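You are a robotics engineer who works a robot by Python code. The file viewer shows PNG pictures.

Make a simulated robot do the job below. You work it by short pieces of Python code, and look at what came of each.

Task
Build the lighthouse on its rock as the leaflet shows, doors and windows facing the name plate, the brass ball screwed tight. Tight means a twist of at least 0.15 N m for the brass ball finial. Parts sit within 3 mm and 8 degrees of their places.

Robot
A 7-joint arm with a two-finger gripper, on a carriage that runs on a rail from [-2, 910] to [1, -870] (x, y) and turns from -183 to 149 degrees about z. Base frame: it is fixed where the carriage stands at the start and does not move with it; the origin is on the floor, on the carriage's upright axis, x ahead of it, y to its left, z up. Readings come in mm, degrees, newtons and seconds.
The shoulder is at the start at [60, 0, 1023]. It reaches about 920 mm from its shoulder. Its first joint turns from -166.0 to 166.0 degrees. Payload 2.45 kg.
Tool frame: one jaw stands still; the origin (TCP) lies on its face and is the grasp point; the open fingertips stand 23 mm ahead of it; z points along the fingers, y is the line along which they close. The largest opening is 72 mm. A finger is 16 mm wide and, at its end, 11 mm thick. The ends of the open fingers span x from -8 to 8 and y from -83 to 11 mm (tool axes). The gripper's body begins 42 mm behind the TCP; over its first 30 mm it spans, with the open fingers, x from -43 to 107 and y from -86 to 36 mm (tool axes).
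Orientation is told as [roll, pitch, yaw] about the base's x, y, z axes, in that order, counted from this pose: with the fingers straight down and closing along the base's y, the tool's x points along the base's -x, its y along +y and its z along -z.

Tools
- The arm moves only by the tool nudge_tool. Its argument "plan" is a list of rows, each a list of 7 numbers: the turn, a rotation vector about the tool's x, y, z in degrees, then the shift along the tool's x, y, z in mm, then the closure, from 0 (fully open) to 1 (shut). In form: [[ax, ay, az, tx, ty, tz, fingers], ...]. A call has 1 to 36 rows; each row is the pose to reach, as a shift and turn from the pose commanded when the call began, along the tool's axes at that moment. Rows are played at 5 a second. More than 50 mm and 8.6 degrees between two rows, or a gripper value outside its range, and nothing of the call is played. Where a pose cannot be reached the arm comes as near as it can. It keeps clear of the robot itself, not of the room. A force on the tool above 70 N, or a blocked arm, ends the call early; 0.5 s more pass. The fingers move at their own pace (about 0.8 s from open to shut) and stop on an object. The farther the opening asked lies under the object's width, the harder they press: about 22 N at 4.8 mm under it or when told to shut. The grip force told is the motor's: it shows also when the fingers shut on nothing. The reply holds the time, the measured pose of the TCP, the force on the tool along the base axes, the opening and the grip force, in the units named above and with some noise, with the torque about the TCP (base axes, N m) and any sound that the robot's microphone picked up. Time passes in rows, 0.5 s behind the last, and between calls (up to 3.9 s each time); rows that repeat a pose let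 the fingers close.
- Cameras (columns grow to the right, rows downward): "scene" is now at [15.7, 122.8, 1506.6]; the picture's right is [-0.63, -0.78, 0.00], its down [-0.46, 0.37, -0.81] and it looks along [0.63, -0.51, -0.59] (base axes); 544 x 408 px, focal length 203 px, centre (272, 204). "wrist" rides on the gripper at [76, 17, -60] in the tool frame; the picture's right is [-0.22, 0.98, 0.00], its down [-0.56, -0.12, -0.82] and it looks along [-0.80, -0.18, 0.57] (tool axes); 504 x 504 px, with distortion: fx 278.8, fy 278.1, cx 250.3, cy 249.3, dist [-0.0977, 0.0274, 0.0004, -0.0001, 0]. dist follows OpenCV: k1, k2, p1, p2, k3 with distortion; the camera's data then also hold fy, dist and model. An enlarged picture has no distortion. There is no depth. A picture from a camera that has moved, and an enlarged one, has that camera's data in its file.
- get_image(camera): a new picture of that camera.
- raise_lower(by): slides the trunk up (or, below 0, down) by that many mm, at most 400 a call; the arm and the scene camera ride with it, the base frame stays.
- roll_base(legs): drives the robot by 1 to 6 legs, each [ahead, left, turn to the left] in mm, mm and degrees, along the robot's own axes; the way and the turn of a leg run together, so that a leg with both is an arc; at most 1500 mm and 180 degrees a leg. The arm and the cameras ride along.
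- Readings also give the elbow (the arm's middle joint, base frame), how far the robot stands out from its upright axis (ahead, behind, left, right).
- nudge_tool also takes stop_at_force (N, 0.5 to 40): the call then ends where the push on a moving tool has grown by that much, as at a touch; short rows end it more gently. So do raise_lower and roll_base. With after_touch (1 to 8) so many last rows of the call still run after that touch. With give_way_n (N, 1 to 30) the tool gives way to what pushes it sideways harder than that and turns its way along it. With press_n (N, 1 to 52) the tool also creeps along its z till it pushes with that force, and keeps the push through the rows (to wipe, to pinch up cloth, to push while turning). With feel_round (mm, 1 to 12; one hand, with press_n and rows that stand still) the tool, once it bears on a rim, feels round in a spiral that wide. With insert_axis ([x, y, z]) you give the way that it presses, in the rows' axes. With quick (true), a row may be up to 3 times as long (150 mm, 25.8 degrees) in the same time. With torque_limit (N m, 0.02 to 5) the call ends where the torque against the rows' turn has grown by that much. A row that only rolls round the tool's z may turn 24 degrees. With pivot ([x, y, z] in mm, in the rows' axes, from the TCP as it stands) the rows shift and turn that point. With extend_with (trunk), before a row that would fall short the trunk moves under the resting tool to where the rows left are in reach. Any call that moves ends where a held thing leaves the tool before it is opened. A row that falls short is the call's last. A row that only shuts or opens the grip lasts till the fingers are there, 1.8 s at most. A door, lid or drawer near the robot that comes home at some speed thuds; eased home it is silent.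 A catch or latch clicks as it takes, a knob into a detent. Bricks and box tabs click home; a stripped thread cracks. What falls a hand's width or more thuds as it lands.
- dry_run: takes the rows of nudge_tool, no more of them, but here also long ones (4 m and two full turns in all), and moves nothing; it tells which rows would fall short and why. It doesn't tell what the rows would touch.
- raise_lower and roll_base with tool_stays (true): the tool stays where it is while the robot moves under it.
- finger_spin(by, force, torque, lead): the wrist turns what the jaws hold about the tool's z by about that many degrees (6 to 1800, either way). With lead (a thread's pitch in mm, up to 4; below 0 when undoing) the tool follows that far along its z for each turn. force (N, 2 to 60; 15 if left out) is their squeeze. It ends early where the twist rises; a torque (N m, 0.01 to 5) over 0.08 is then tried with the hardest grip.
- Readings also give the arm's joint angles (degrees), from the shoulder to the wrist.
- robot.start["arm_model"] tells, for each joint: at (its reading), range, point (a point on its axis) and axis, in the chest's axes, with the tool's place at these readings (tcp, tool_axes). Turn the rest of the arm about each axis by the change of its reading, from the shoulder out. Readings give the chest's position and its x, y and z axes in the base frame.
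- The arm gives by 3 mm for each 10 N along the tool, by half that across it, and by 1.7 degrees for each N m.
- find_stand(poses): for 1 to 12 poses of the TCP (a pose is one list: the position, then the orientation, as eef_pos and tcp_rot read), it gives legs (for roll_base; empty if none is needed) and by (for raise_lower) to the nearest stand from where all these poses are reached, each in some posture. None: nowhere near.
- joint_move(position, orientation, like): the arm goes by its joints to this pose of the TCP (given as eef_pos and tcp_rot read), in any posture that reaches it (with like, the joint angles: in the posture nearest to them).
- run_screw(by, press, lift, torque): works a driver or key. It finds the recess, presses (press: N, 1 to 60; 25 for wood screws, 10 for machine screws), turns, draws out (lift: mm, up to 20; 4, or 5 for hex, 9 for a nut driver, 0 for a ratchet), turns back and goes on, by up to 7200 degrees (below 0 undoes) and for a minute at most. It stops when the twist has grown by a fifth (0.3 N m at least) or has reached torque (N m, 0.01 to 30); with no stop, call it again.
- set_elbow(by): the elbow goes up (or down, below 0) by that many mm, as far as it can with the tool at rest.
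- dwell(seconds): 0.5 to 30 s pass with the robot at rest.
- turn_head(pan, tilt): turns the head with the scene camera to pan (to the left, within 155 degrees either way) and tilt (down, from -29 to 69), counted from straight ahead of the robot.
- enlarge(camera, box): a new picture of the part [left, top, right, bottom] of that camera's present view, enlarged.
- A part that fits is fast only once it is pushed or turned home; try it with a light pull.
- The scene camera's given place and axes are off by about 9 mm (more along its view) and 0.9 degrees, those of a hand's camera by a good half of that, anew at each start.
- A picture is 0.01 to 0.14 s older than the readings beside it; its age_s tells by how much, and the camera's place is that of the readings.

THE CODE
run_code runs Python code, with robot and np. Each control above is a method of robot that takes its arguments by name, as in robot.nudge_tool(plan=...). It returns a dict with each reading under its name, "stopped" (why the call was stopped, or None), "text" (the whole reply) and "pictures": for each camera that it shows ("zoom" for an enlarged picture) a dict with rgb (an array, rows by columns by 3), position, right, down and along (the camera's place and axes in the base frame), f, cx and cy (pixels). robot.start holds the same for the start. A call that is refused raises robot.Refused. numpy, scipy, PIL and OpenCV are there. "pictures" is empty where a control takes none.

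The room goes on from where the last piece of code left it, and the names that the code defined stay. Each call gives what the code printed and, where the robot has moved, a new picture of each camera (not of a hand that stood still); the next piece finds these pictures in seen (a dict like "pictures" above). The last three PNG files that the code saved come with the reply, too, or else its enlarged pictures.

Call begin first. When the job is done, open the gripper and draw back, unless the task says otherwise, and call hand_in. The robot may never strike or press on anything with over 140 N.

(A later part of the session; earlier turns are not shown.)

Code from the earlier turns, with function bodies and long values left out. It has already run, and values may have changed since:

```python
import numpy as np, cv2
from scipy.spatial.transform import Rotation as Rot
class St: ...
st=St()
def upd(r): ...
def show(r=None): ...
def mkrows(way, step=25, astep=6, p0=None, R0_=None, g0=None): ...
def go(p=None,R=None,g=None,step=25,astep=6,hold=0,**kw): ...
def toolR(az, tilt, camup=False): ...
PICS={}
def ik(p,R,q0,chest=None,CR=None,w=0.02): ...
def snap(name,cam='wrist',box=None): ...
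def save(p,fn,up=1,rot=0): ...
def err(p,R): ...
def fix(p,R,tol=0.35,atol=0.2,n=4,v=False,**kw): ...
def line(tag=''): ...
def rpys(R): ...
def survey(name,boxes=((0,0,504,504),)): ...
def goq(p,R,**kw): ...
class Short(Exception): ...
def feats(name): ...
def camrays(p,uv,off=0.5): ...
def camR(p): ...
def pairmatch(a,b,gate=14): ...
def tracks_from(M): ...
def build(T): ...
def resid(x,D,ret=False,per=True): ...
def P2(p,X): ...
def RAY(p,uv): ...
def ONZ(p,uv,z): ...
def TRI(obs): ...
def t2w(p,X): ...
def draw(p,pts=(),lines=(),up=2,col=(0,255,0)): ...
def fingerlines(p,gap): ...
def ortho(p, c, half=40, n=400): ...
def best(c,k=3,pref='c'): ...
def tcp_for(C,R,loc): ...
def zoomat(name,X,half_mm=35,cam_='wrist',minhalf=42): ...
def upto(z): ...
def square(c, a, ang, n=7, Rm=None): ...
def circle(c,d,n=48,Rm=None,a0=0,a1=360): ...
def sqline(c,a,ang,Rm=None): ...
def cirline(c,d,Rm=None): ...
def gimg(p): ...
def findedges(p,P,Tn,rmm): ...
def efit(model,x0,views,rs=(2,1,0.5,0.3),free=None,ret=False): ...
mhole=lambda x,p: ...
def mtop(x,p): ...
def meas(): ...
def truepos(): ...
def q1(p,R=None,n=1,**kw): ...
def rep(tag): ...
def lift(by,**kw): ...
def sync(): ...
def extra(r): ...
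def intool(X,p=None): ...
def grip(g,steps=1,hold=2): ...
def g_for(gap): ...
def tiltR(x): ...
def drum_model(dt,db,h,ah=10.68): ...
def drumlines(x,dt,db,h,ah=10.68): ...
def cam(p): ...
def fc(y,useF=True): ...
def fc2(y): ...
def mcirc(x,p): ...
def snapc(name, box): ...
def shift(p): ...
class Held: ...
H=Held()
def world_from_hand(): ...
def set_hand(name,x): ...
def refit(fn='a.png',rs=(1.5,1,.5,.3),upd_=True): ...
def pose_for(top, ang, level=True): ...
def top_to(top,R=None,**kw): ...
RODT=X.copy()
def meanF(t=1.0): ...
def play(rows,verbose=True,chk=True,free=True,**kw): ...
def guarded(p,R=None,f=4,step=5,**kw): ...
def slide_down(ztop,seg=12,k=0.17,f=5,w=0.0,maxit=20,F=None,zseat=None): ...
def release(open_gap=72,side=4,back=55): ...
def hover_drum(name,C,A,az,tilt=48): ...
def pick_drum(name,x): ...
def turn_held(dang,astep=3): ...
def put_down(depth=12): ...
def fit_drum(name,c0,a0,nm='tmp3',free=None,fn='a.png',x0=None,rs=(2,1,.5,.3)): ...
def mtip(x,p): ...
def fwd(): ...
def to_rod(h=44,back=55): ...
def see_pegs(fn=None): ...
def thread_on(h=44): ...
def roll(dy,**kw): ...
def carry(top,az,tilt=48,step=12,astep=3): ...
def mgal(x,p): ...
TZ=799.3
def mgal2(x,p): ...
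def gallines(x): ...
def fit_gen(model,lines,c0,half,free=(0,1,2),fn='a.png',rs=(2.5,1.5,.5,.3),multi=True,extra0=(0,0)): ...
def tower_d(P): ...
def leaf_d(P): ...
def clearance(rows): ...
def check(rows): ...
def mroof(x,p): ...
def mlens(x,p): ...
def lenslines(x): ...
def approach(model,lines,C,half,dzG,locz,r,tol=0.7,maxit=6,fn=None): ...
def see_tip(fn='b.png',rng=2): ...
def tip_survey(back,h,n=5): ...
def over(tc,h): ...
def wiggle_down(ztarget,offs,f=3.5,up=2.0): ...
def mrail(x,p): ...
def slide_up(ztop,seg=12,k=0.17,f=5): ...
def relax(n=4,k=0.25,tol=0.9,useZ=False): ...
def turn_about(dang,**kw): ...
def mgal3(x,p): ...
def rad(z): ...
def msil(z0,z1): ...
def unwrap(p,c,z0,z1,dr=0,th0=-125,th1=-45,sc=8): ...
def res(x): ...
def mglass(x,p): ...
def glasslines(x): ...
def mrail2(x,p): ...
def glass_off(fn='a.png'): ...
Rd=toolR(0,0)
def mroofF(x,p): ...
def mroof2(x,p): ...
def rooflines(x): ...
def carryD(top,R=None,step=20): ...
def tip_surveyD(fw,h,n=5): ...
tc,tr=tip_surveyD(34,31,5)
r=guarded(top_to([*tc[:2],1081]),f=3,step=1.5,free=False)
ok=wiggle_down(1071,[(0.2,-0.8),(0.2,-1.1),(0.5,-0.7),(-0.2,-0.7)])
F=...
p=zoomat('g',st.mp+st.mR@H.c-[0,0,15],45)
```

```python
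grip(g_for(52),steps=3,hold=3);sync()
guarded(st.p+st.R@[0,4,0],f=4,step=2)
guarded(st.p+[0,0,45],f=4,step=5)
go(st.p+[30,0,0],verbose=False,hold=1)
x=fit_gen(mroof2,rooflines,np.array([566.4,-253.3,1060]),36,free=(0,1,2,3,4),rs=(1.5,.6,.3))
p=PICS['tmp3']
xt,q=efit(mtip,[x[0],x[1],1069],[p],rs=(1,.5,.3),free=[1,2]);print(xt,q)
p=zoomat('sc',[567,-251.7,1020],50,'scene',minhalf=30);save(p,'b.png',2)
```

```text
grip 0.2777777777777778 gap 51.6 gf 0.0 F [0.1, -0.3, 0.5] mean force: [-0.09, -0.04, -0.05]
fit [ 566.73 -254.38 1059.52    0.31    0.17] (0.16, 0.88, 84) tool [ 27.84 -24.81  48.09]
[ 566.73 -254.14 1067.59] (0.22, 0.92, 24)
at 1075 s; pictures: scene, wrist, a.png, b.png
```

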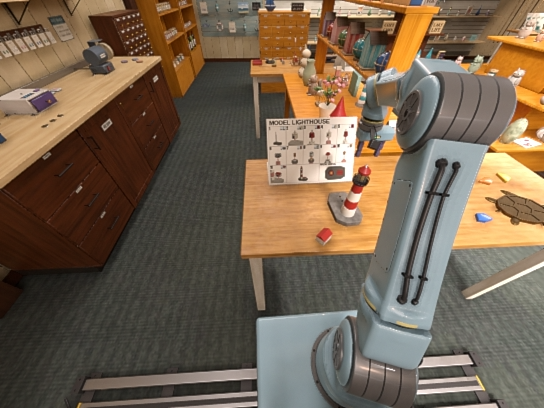

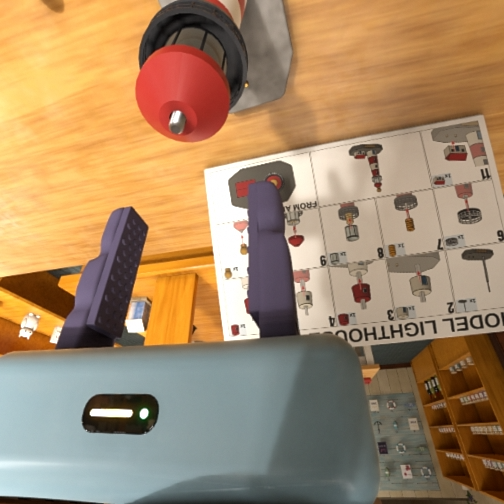

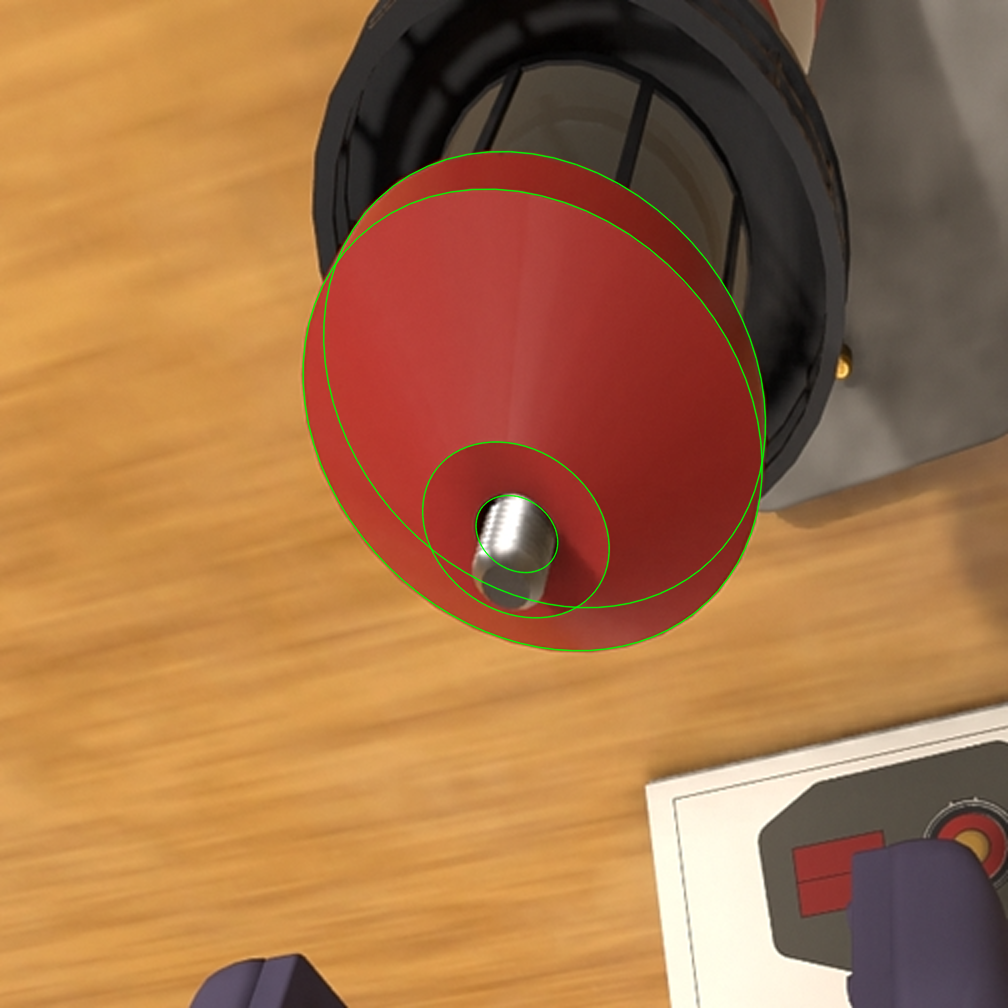

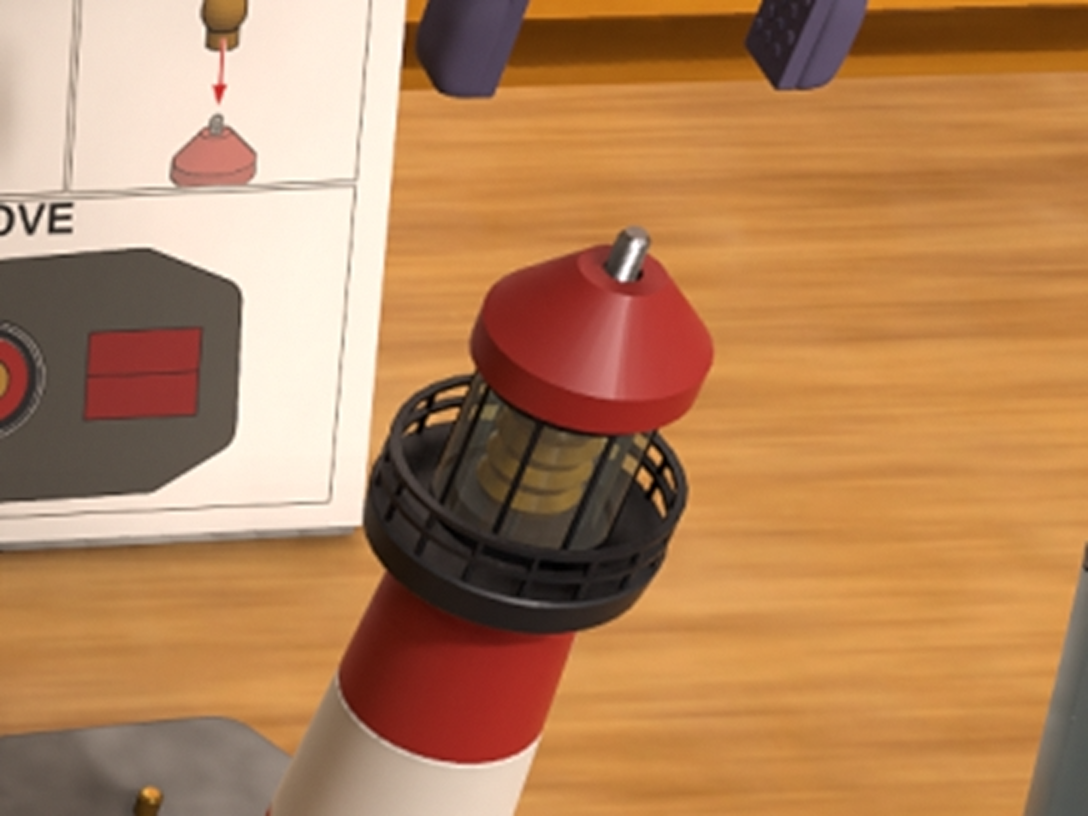

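```python
go(st.p+[0,0,15],Rd,verbose=False)
CB=np.array([516,-431,815.])
go([520,-412,1120],Rd,g=g_for(45),verbose=False)
go(tcp_for(CB,Rd,[0,-18,55]),Rd,hold=1)
p=zoomat('ball0',CB,22);save(p,'a.png',2)
p=zoomat('sc',CB,30,'scene',minhalf=20);save(p,'b.png',2)
```

```text
t 1080.2 pos [516.4, -411.1, 870.9] rot [0.2, 0.2, -0.1] F [-0.7, -0.1, -0.1] M [-0.02, 0.03, 0.01] gap 44.6 gf 0.1 stopped None
   q [37.2, 46.7, 0.9, 92.9, -13.4, 47.3, -46.6] elbow [319.5, -275.7, 1274.3]
at 1080 s; pictures: scene, wrist, a.png, b.png
```

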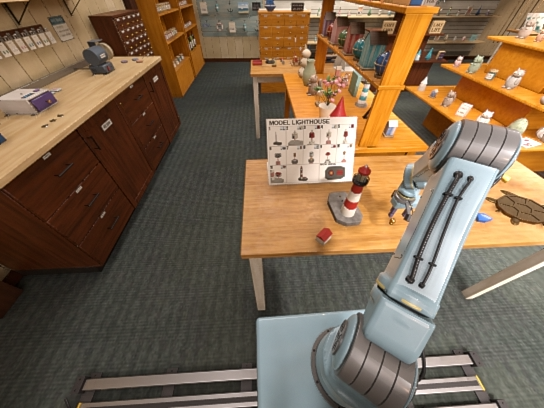

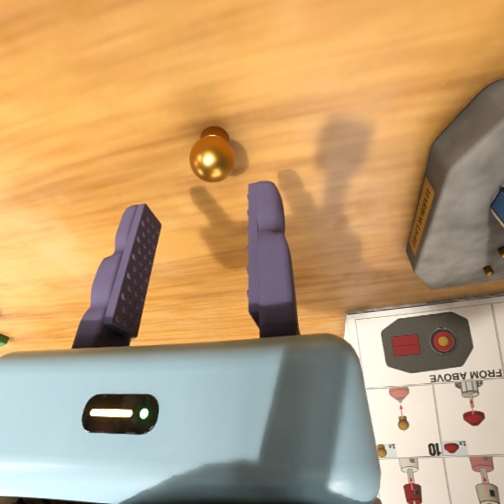

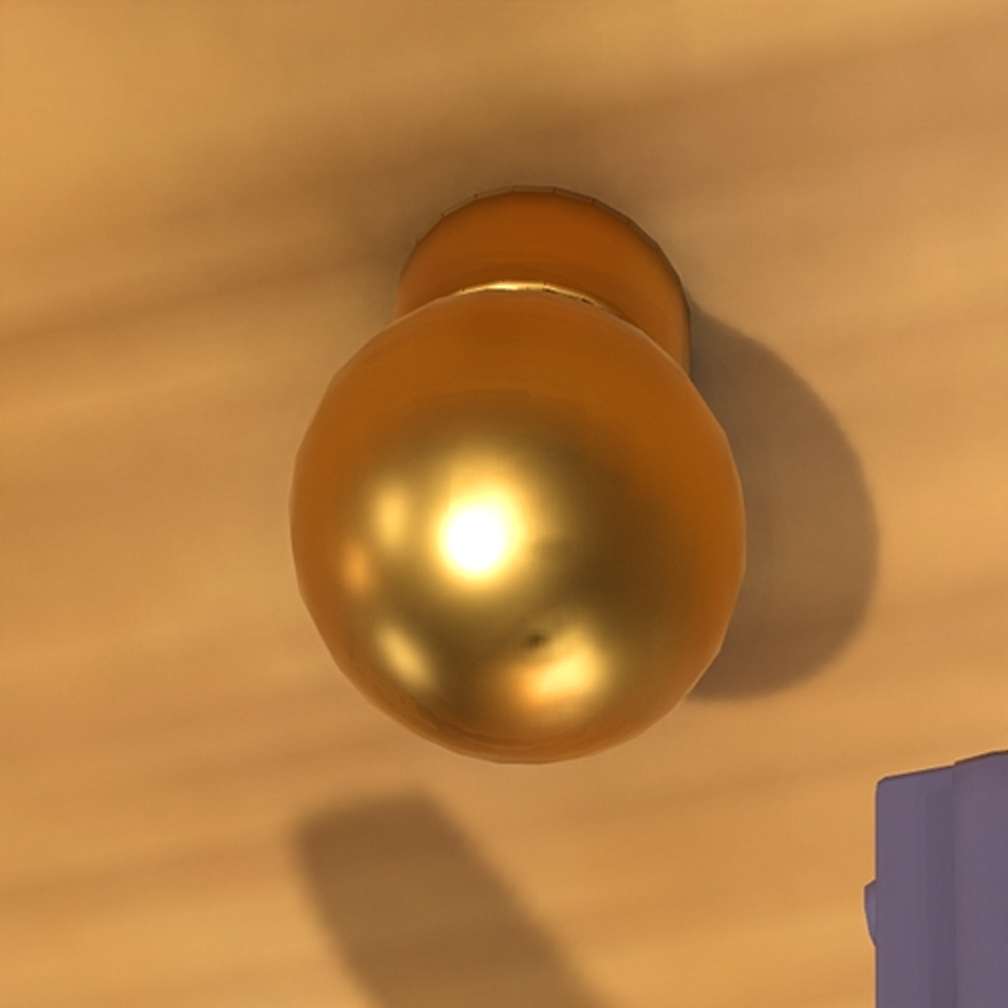

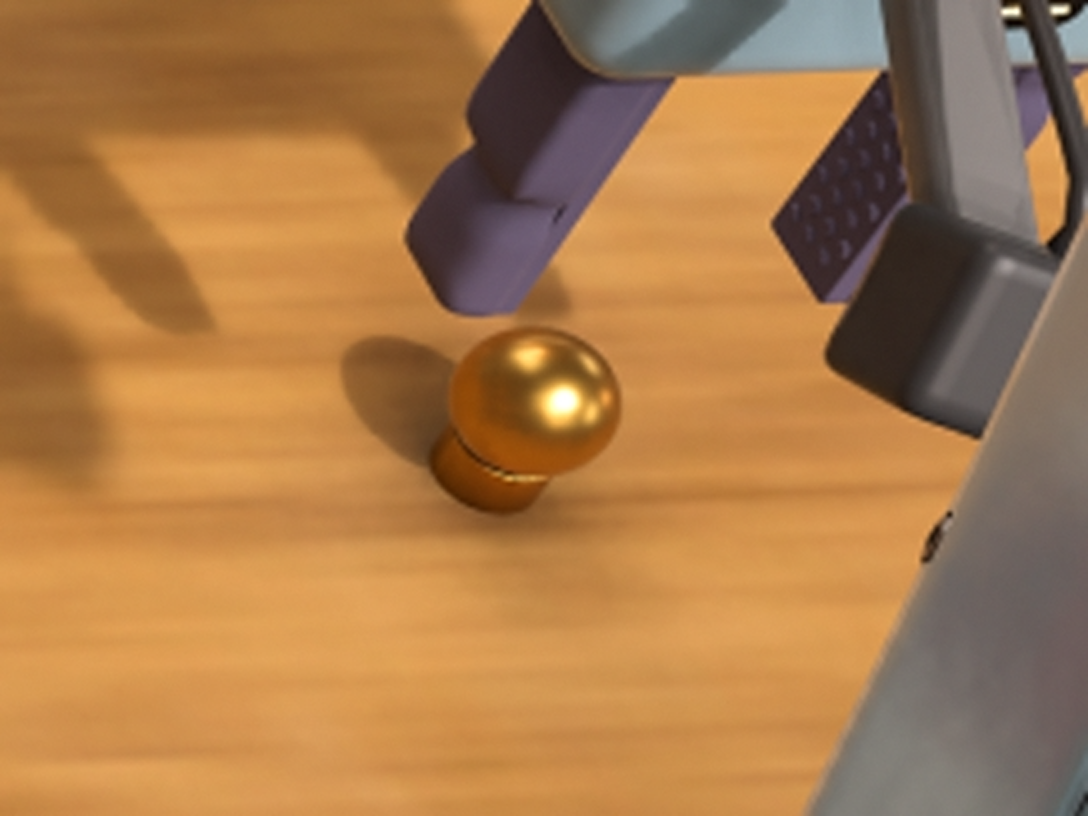

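```python
def sphere_sil(c,r,o,n=48):
    d=np.array(c)-o;D=np.linalg.norm(d);d=d/D;u=np.cross(d,[0,0,1.]);u/=np.linalg.norm(u);v=np.cross(u,d)
    cc=np.array(c)-d*r*r/D;rr=r*np.sqrt(1-r*r/D/D);t=np.linspace(0,2*np.pi,n,endpoint=False)
    return cc+rr*(np.outer(np.cos(t),u)+np.outer(np.sin(t),v)),np.outer(-np.sin(t),u)+np.outer(np.cos(t),v)
def mballF(x,p):
    o=cam(p)[0];a0=np.degrees(np.arctan2(o[1]-x[1],o[0]-x[0]))
    S=[sphere_sil(x[:3],x[3],o),circle([x[0],x[1],TZ],x[4],n=30,a0=a0-85,a1=a0+85)]
    return np.vstack([s[0] for s in S]),np.vstack([s[1] for s in S])
p=PICS['ball0']
b0=ONZ(p,np.array([543,310])/2,TZ);print(b0)
best=None
for zc in (816,818,820,822):
    x,q=efit(mballF,[b0[0],b0[1],zc,11,16],[p],rs=(2,1,.4,.25));print(x,q)
    if best is None or q[1]*q[2]>best[1][1]*best[1][2]: best=(x,q)
x=best[0];BF=x.copy()
S=sphere_sil(x[:3],x[3],cam(p)[0])[0]
save(draw(p,lines=[np.r_[S,S[:1]],cirline([x[0],x[1],TZ],x[4]),cirline([x[0],x[1],TZ+9],x[4])]),'a.png')
```

```text
[ 514.72 -430.15  799.3 ]
[ 515.52 -430.34  817.07   11.3    15.72] (0.37, 0.85, 78)
[ 515.52 -430.33  817.08   11.3    15.72] (0.27, 0.82, 78)
[ 515.52 -430.34  817.08   11.3    15.72] (0.3, 0.83, 78)
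[ 515.52 -430.34  817.08   11.3    15.73] (0.3, 0.83, 78)
at 1080 s; pictures: a.png
```

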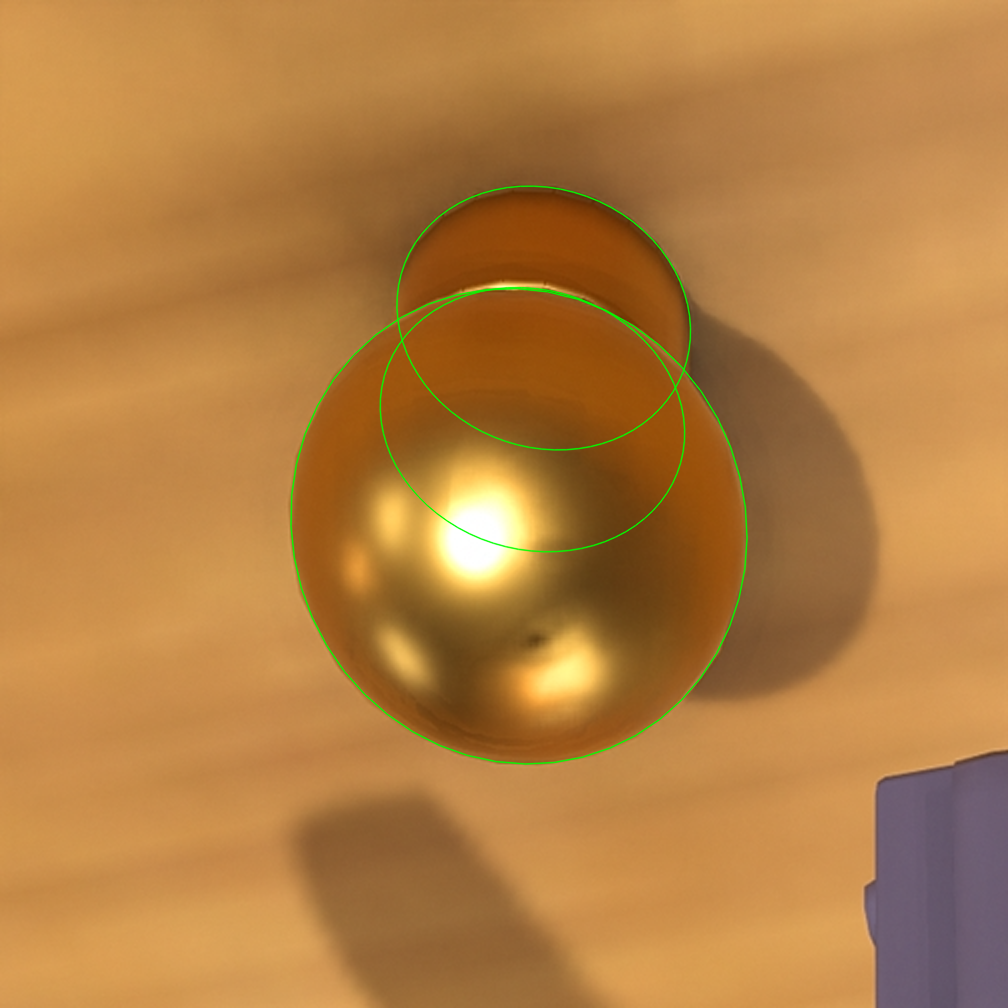

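```python
def mball(x,p):
    Rm=Rot.from_rotvec(np.radians([x[3],x[4],0])).as_matrix();c=np.array(x[:3]);o=cam(p)[0];a0=np.degrees(np.arctan2(o[1]-x[1],o[0]-x[0]))
    S=[sphere_sil(c,11.3,o),circle(c-Rm[:,2]*17.8,15.72,n=30,a0=a0-80,a1=a0+80,Rm=Rm)]
    return np.vstack([s[0] for s in S]),np.vstack([s[1] for s in S])
def balllines(x):
    Rm=Rot.from_rotvec(np.radians([x[3],x[4],0])).as_matrix();c=np.array(x[:3]);S=sphere_sil(c,11.3,cam(PICS['tmp3'])[0])[0]
    return [np.r_[S,S[:1]],cirline(c-Rm[:,2]*17.8,15.72,Rm)]
CB=BF[:3].copy();R=Rd.copy()
guarded(tcp_for(CB,R,[0,-17,12]),R,f=3,step=4)
x=fit_gen(mball,balllines,CB,22,rs=(1.5,.6,.3))
for i in range(7):
    d=intool(x[:3])-[0,-12.2,11];print(d)
    if abs(d[1])<0.6 and abs(d[0])<0.45 and abs(d[2])<1.2: break
    if d[1]<-3: d[1]+=0.8
    r=guarded(st.p+R@d*(1 if i==0 else 0.8),R,step=2,f=3,free=False)
    x=fit_gen(mball,balllines,x[:3],22,rs=(1.5,.6,.3))
    if r['stopped']: break
show()
```

```text
fit [ 516.24 -429.99  816.29    0.      0.  ] (0.29, 0.77, 78) tool [  0.51 -15.71  12.48]
[ 0.51 -3.51  1.48]
fit [ 515.73 -432.54  816.92    0.      0.  ] (0.51, 0.73, 78) tool [  0.63 -13.16  10.85]
[ 0.63 -0.96 -0.15]
fit [ 515.7  -432.44  817.05    0.      0.  ] (0.48, 0.77, 78) tool [  0.66 -13.16  10.73]
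[ 0.66 -0.96 -0.27]
fit [ 516.92 -432.01  817.5     0.      0.  ] (0.45, 0.74, 72) tool [  0.14 -11.73  11.68]
[0.14 0.47 0.68]
t 1084.7 pos [517.1, -420.3, 829.2] rot [0.1, 0.1, -0.1] F [0.0, 0.2, -0.7] M [-0.03, 0.02, 0.0] gap 44.6 gf 0.0 stopped None
   q [37.9, 51.3, 0.9, 92.2, -12.4, 42.5, -45.8] elbow [335.0, -289.5, 1249.2]
at 1085 s; pictures: scene, wrist, a.png
```

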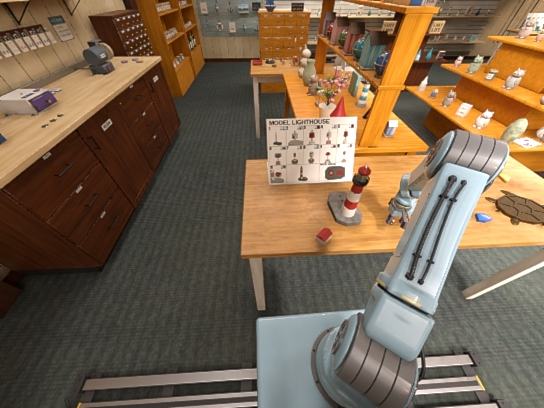

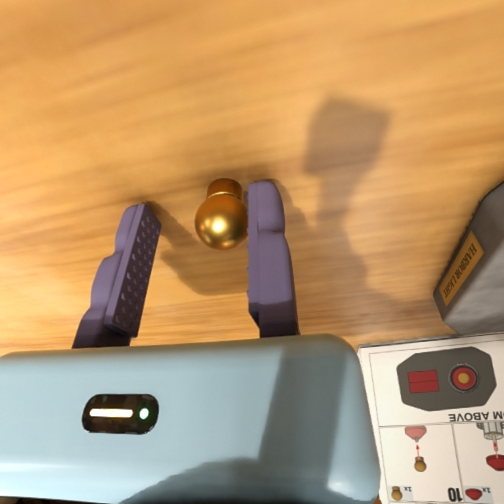

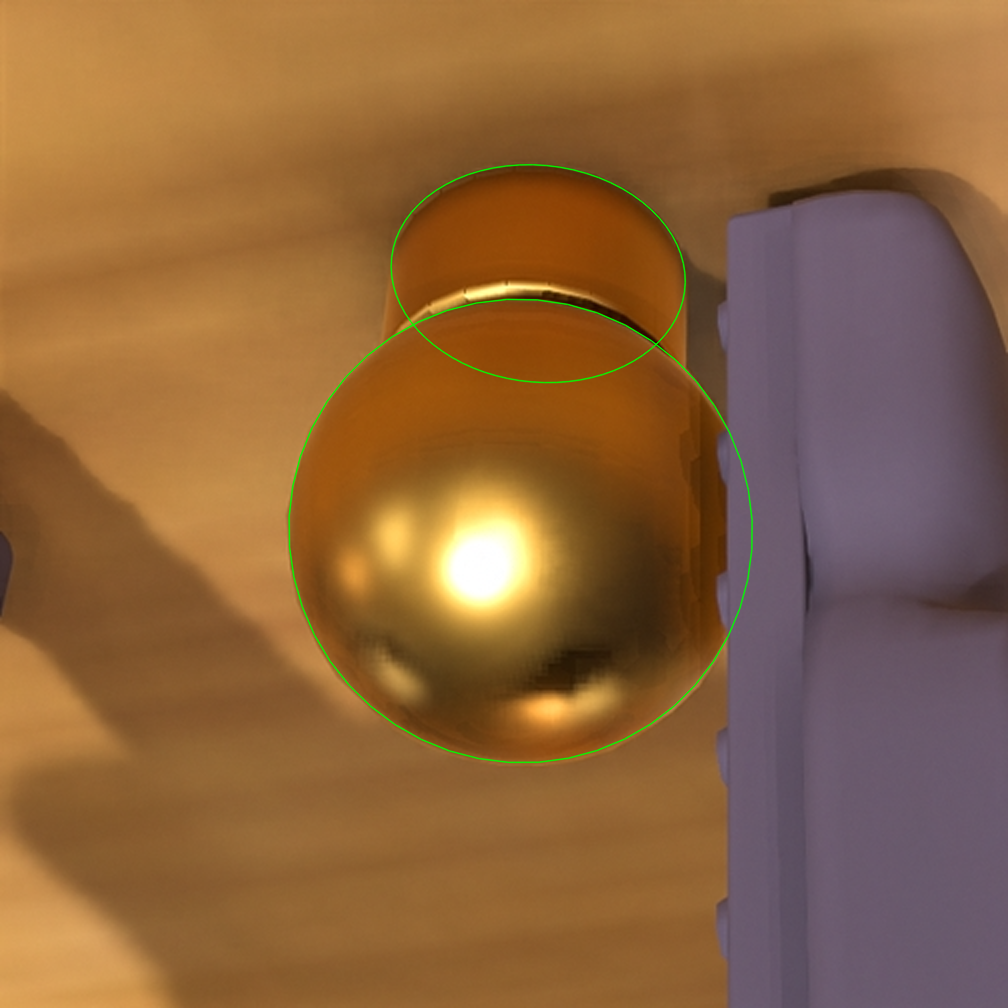

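```python
grip(g_for(27));grip(g_for(15),steps=4,hold=3)
x=fit_gen(mball,balllines,x[:3],22,free=(0,1,2,4),rs=(1.5,.6,.3))
x=fit_gen(mball,balllines,x[:3],22,free=(0,1,2),rs=(1.5,.6,.3))
H.c=intool(x[:3]);PICS['ballA']=PICS['tmp3']
guarded(st.p+[0,0,20],f=5,step=3)
x=fit_gen(mball,balllines,st.mp+st.mR@H.c,22,free=(0,1,2,3,4),rs=(1.5,.6,.3));print(st.last['finger_gap'],meanF())
x=fit_gen(mball,balllines,st.mp+st.mR@H.c,22,free=(0,1,2),rs=(1.5,.6,.3))
```

```text
grip 0.625 gap 26.9 gf 0.1 F [0.7, -0.2, 0.4] mean force: [0.11, -0.39, 0.0]
grip 0.7916666666666666 gap 21.5 gf 19.8 F [-0.1, 0.0, 0.6] mean force: [-0.16, -0.09, 0.06]
fit [ 516.62 -431.38  818.03    0.     -0.99] (0.6, 0.7, 70) tool [  0.35 -11.    10.95]
fit [ 516.97 -431.55  817.72    0.      0.  ] (0.42, 0.71, 70) tool [ -0.01 -11.17  11.26]
fit [ 514.52 -429.44  837.23   -0.12   -1.74] (0.33, 0.73, 70) tool [ -0.06 -11.26  11.35]
21.5 [ 0.    0.04 -0.69]
fit [ 514.99 -429.57  836.87    0.      0.  ] (0.67, 0.7, 70) tool [ -0.43 -11.39  11.6 ]
at 1091 s; pictures: scene, wrist, a.png
```

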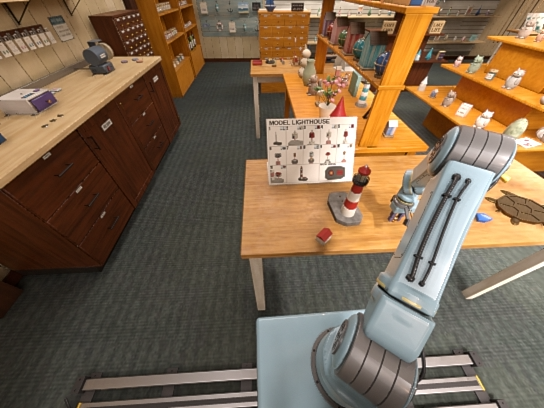

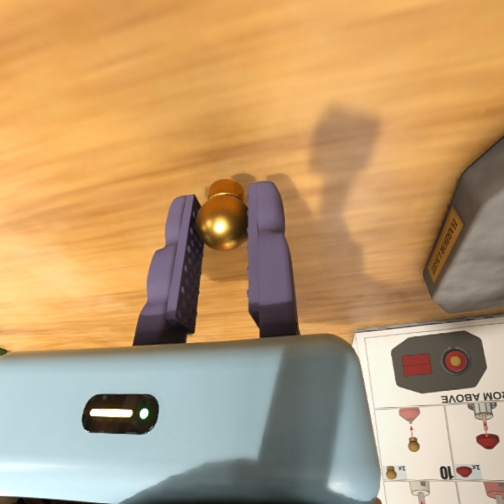

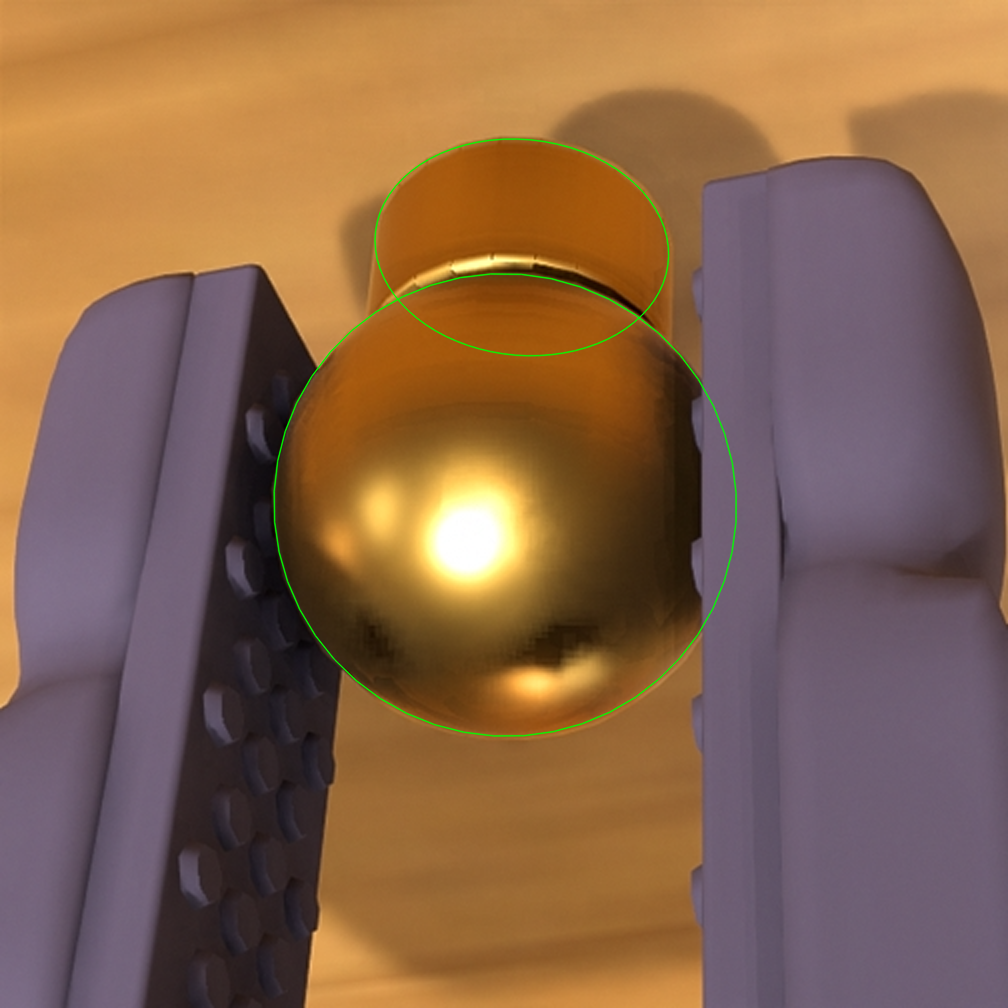

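```python
H.c=np.array([0.3,-11.0,11.0])
carryD([516,-431,1000],Rd);carryD([530,-400,1115],Rd);carryD([596,-252,1115],Rd)
tc,tr=tip_surveyD(22,27,6);show()
x=fit_gen(mball,balllines,st.mp+st.mR@H.c,22,free=(0,1,2,3,4),rs=(1,.6,.3))
```

```text
tip [ 565.69 -253.   1068.92] (0.37, 1.0, 24) in cmd frame [ 565.49 -253.5  1069.65]
tip [ 566.1  -253.6  1068.92] (0.24, 1.0, 24) in cmd frame [ 566.2  -253.5  1068.75]
tip [ 565.86 -252.93 1068.92] (0.1, 1.0, 24) in cmd frame [ 566.66 -253.93 1067.95]
tip [ 566.17 -252.17 1068.92] (0.41, 1.0, 24) in cmd frame [ 565.57 -254.77 1069.55]
tip [ 565.75 -252.12 1068.92] (0.18, 1.0, 24) in cmd frame [ 565.35 -254.92 1068.55]
tip [ 567.68 -252.42 1068.92] (0.07, 1.0, 24) in cmd frame [ 567.18 -254.62 1067.35]
cmd [ 566.08 -254.21 1068.63] [0.67 0.59 0.82] read [ 566.21 -252.71 1068.92] [0.68 0.52 0.  ]
t 1103.6 pos [589.2, -239.0, 1109.5] rot [0.1, 0.1, -0.1] F [0.1, 0.3, -1.1] M [0.03, -0.01, 0.03] gap 21.5 gf 20.4 stopped None
   q [18.8, 29.2, 2.1, 79.9, -25.5, 84.2, -39.4] elbow [277.5, -154.6, 1361.8]
fit [ 588.87 -250.05 1098.58    0.13   -0.44] (0.38, 0.8, 70) tool [  0.29 -11.07  10.9 ]
at 1104 s; pictures: scene, wrist, b.png, a.png
```

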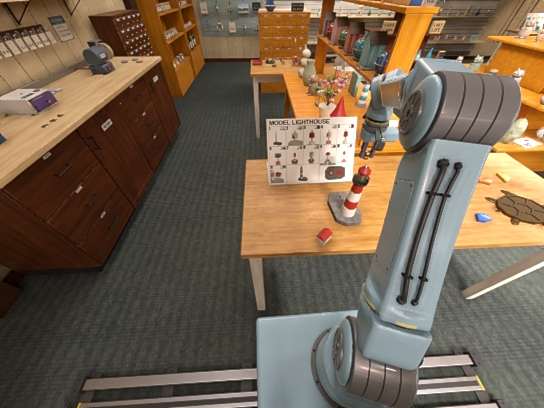

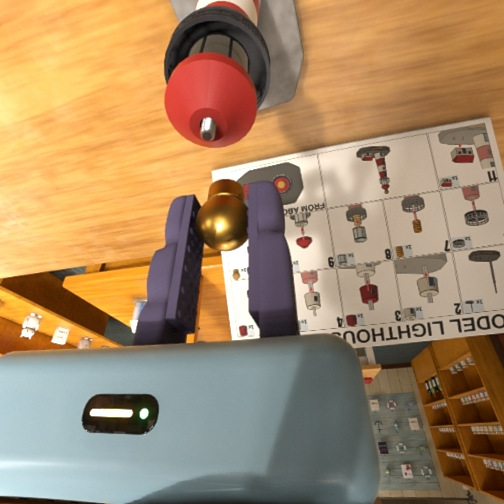

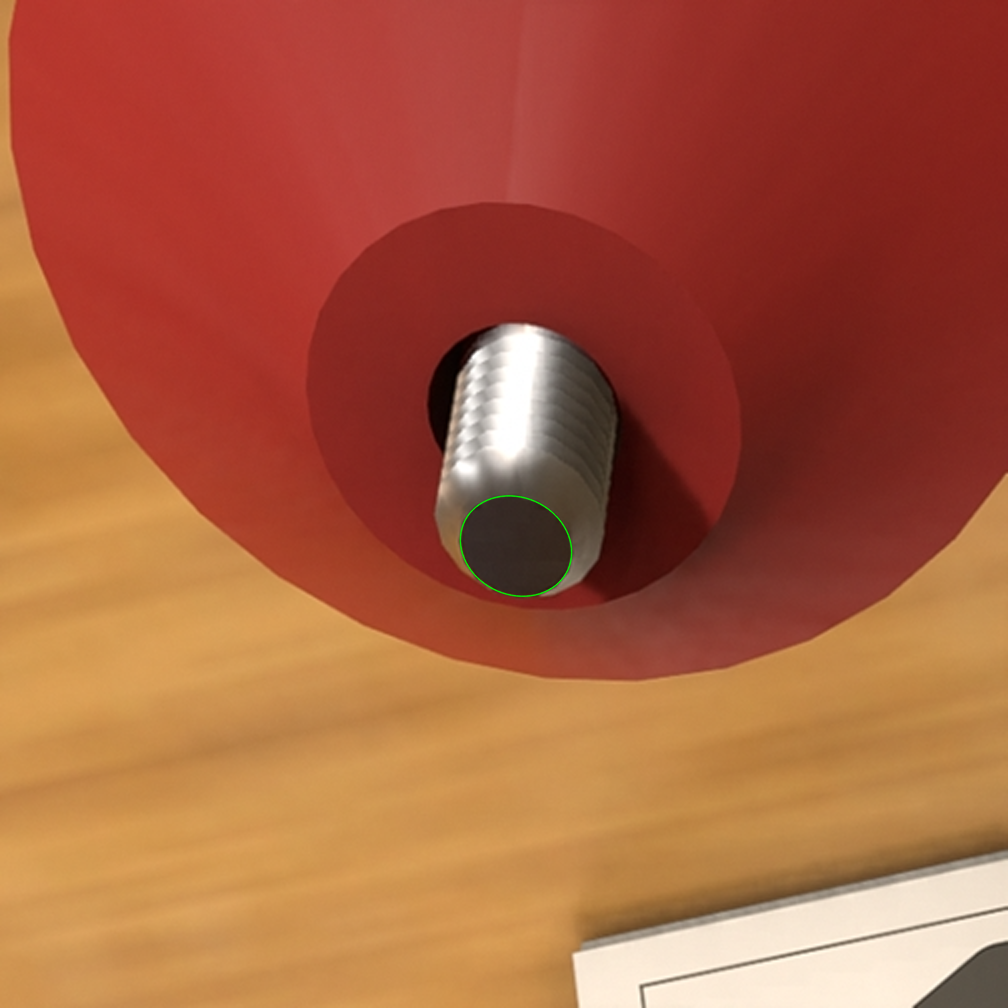

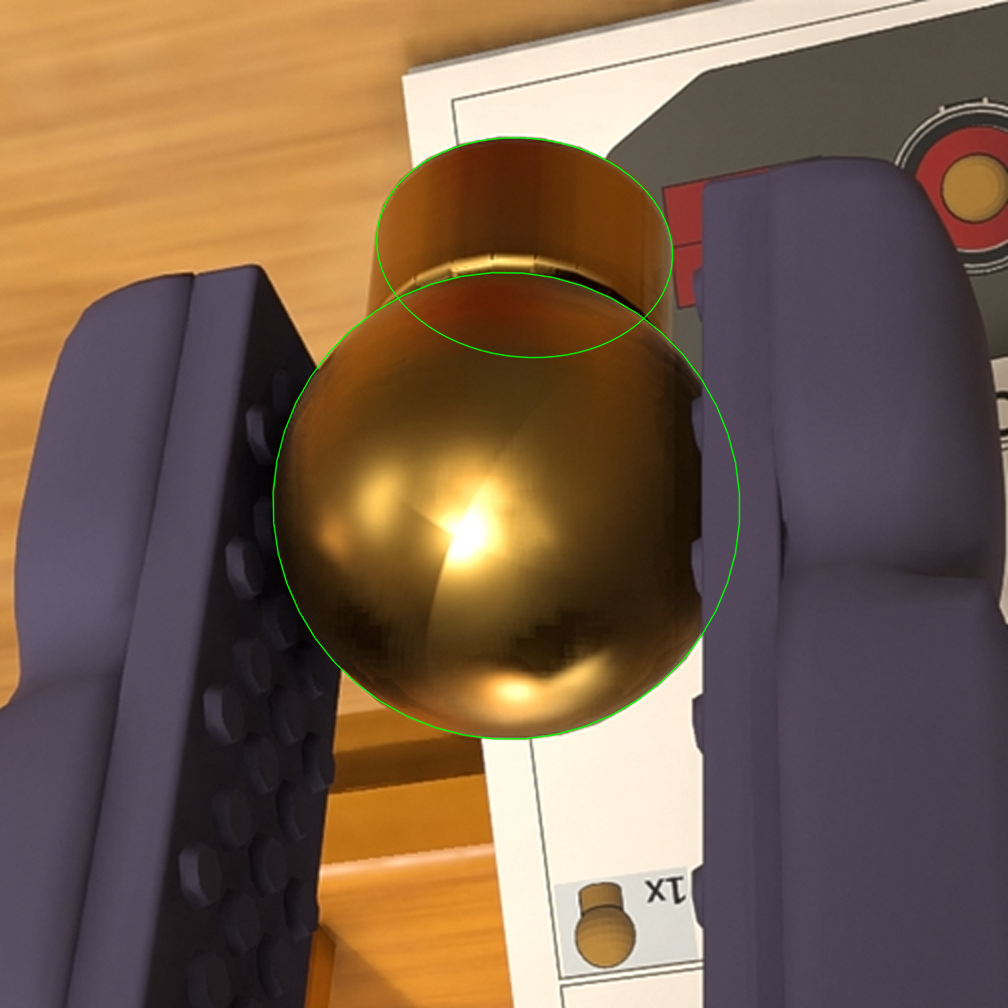

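```python
def mroof3(x,p):
    c=np.array(x[:3]);o=cam(p)[0];a0=np.degrees(np.arctan2(o[1]-c[1],o[0]-c[0]))
    S=[circle(c,15.88,n=16,a0=a0-70,a1=a0+70),circle(c-[0,0,14],41.6,n=60,a0=a0-115,a1=a0+100),circle(c-[0,0,21.9],41.6,n=24,a0=a0-65,a1=a0+65)]
    return np.vstack([s[0] for s in S]),np.vstack([s[1] for s in S])
RTOP=np.array([566.3,-253.0,1060.3])
x=fit_gen(mroof3,rooflines,RTOP,30,rs=(1.5,.6,.3),fn=None)
p=PICS['tmp3'];xt,q=efit(mtip,[x[0],x[1]+.3,x[2]+8.3],[p],rs=(1,.5,.3),free=[0,1]);print(xt,q,xt-x[:3])
OFFT=xt-x[:3]
over([566.1,-254.0,1068.7],17)
upd(robot.dwell(seconds=0.5))
def ball_off(fn='a.png'):
    x=fit_gen(mroof3,rooflines,RTOP,32,rs=(1.5,.6,.3),fn=fn)
    c=st.mp+st.mR@H.c;d=x[:3]+OFFT-(c-[0,0,17.8]);print('tip - ballfoot',d);return d
d=ball_off()
```

```text
fit [ 566.81 -252.26 1062.27    0.      0.  ] (0.23, 0.95, 99) tool [ 22.29 -13.38  47.24]
[ 566.73 -251.89 1070.57] (0.27, 1.0, 24) [-0.07  0.36  8.3 ]
fit [ 566.38 -254.35 1060.53    0.      0.  ] (0.22, 0.96, 100) tool [ -0.38 -11.32  41.65]
tip - ballfoot [ 0.55  0.09 -4.56]
at 1105 s; pictures: scene, wrist, a.png
```

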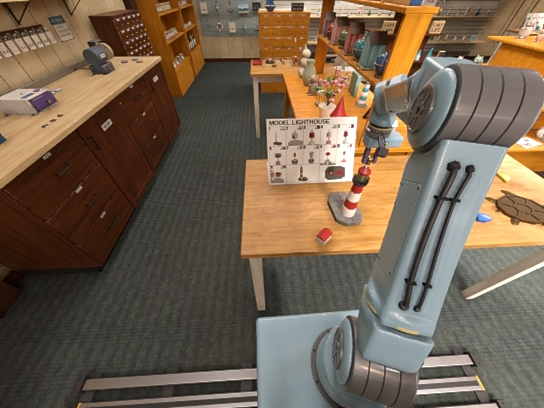

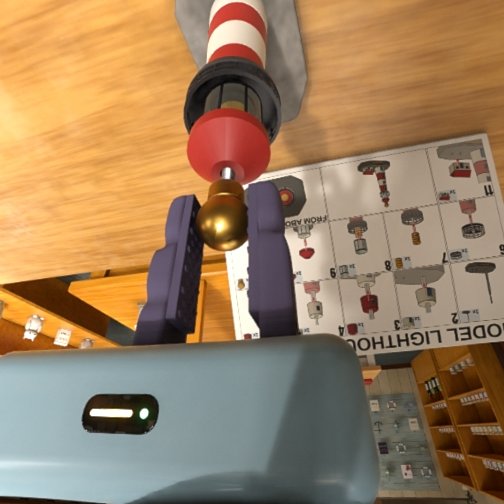

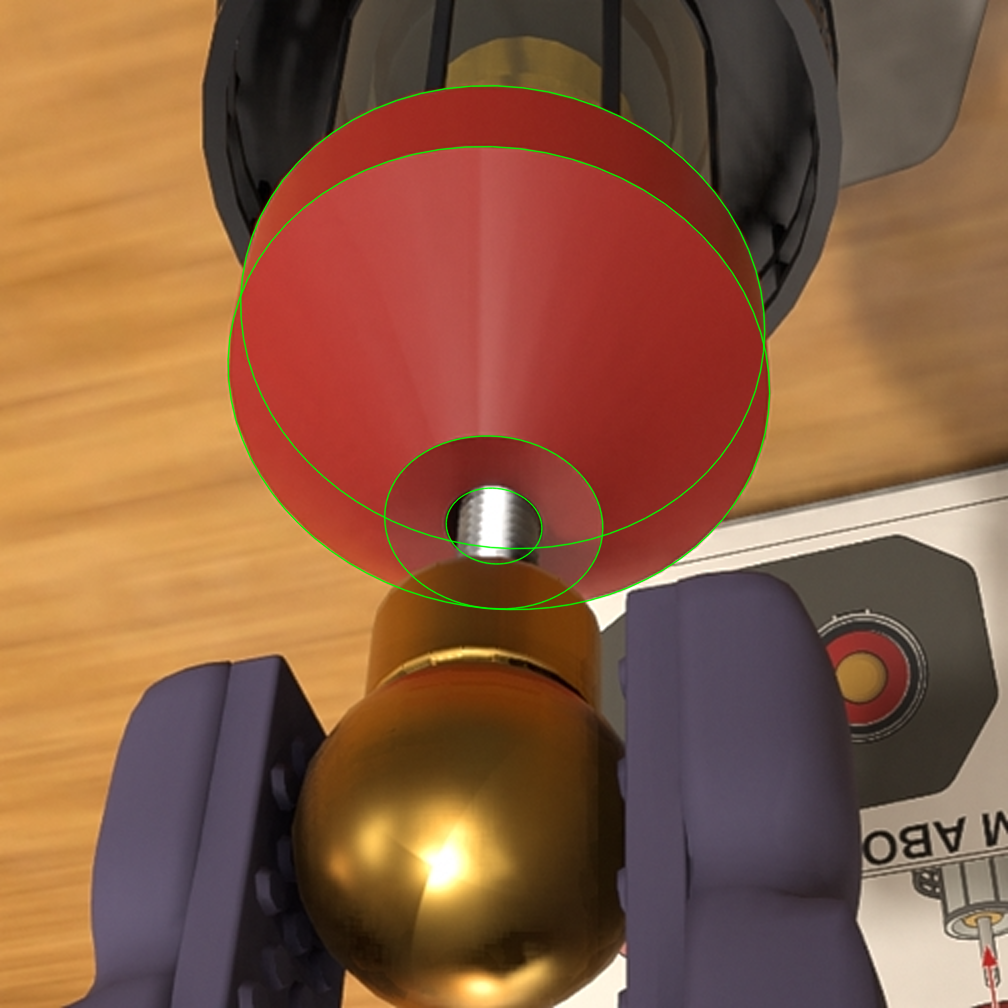

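```python
OFFT=np.array([-0.25,0.33,8.3])
r=guarded(st.p+[0.3,0.1,-12],f=3,step=1.0,free=False)
print(meanF(),st.last['ft_torque'] if 'ft_torque' in st.last else st.last.keys())
d=ball_off()
x=fit_gen(mball,balllines,st.mp+st.mR@H.c,22,free=(0,1,2,3,4),rs=(1,.6,.3),fn='b.png')
```

```text
STOPPED stopped in row 7: the force on the tool changed by as much as was aske [ 566.2 -242.  1098. ] [-0.6, 0.3, -0.9]
[-0.52  0.54 -0.14] dict_keys(['stopped', 'text', 'time', 'eef_pos', 'tcp_rot', 'ft_force', 'mean force', 'moment', 'finger_gap', 'grasp_force', 'joint angles', 'elbow', 'trunk travel left (down, up)', 'robot x, y, heading', 'stands out', 'chest position', 'chest axes', 'head pan, tilt', 'pictures'])
fit [ 565.51 -253.1  1060.81    0.      0.  ] (0.16, 0.98, 100) tool [  0.6  -11.17  37.27]
tip - ballfoot [-0.6   0.21 -0.17]
fit [ 565.95 -253.08 1087.13   -0.49   -0.13] (0.41, 0.8, 70) tool [  0.21 -11.1   10.95]
at 1108 s; pictures: scene, wrist, a.png, b.png
```

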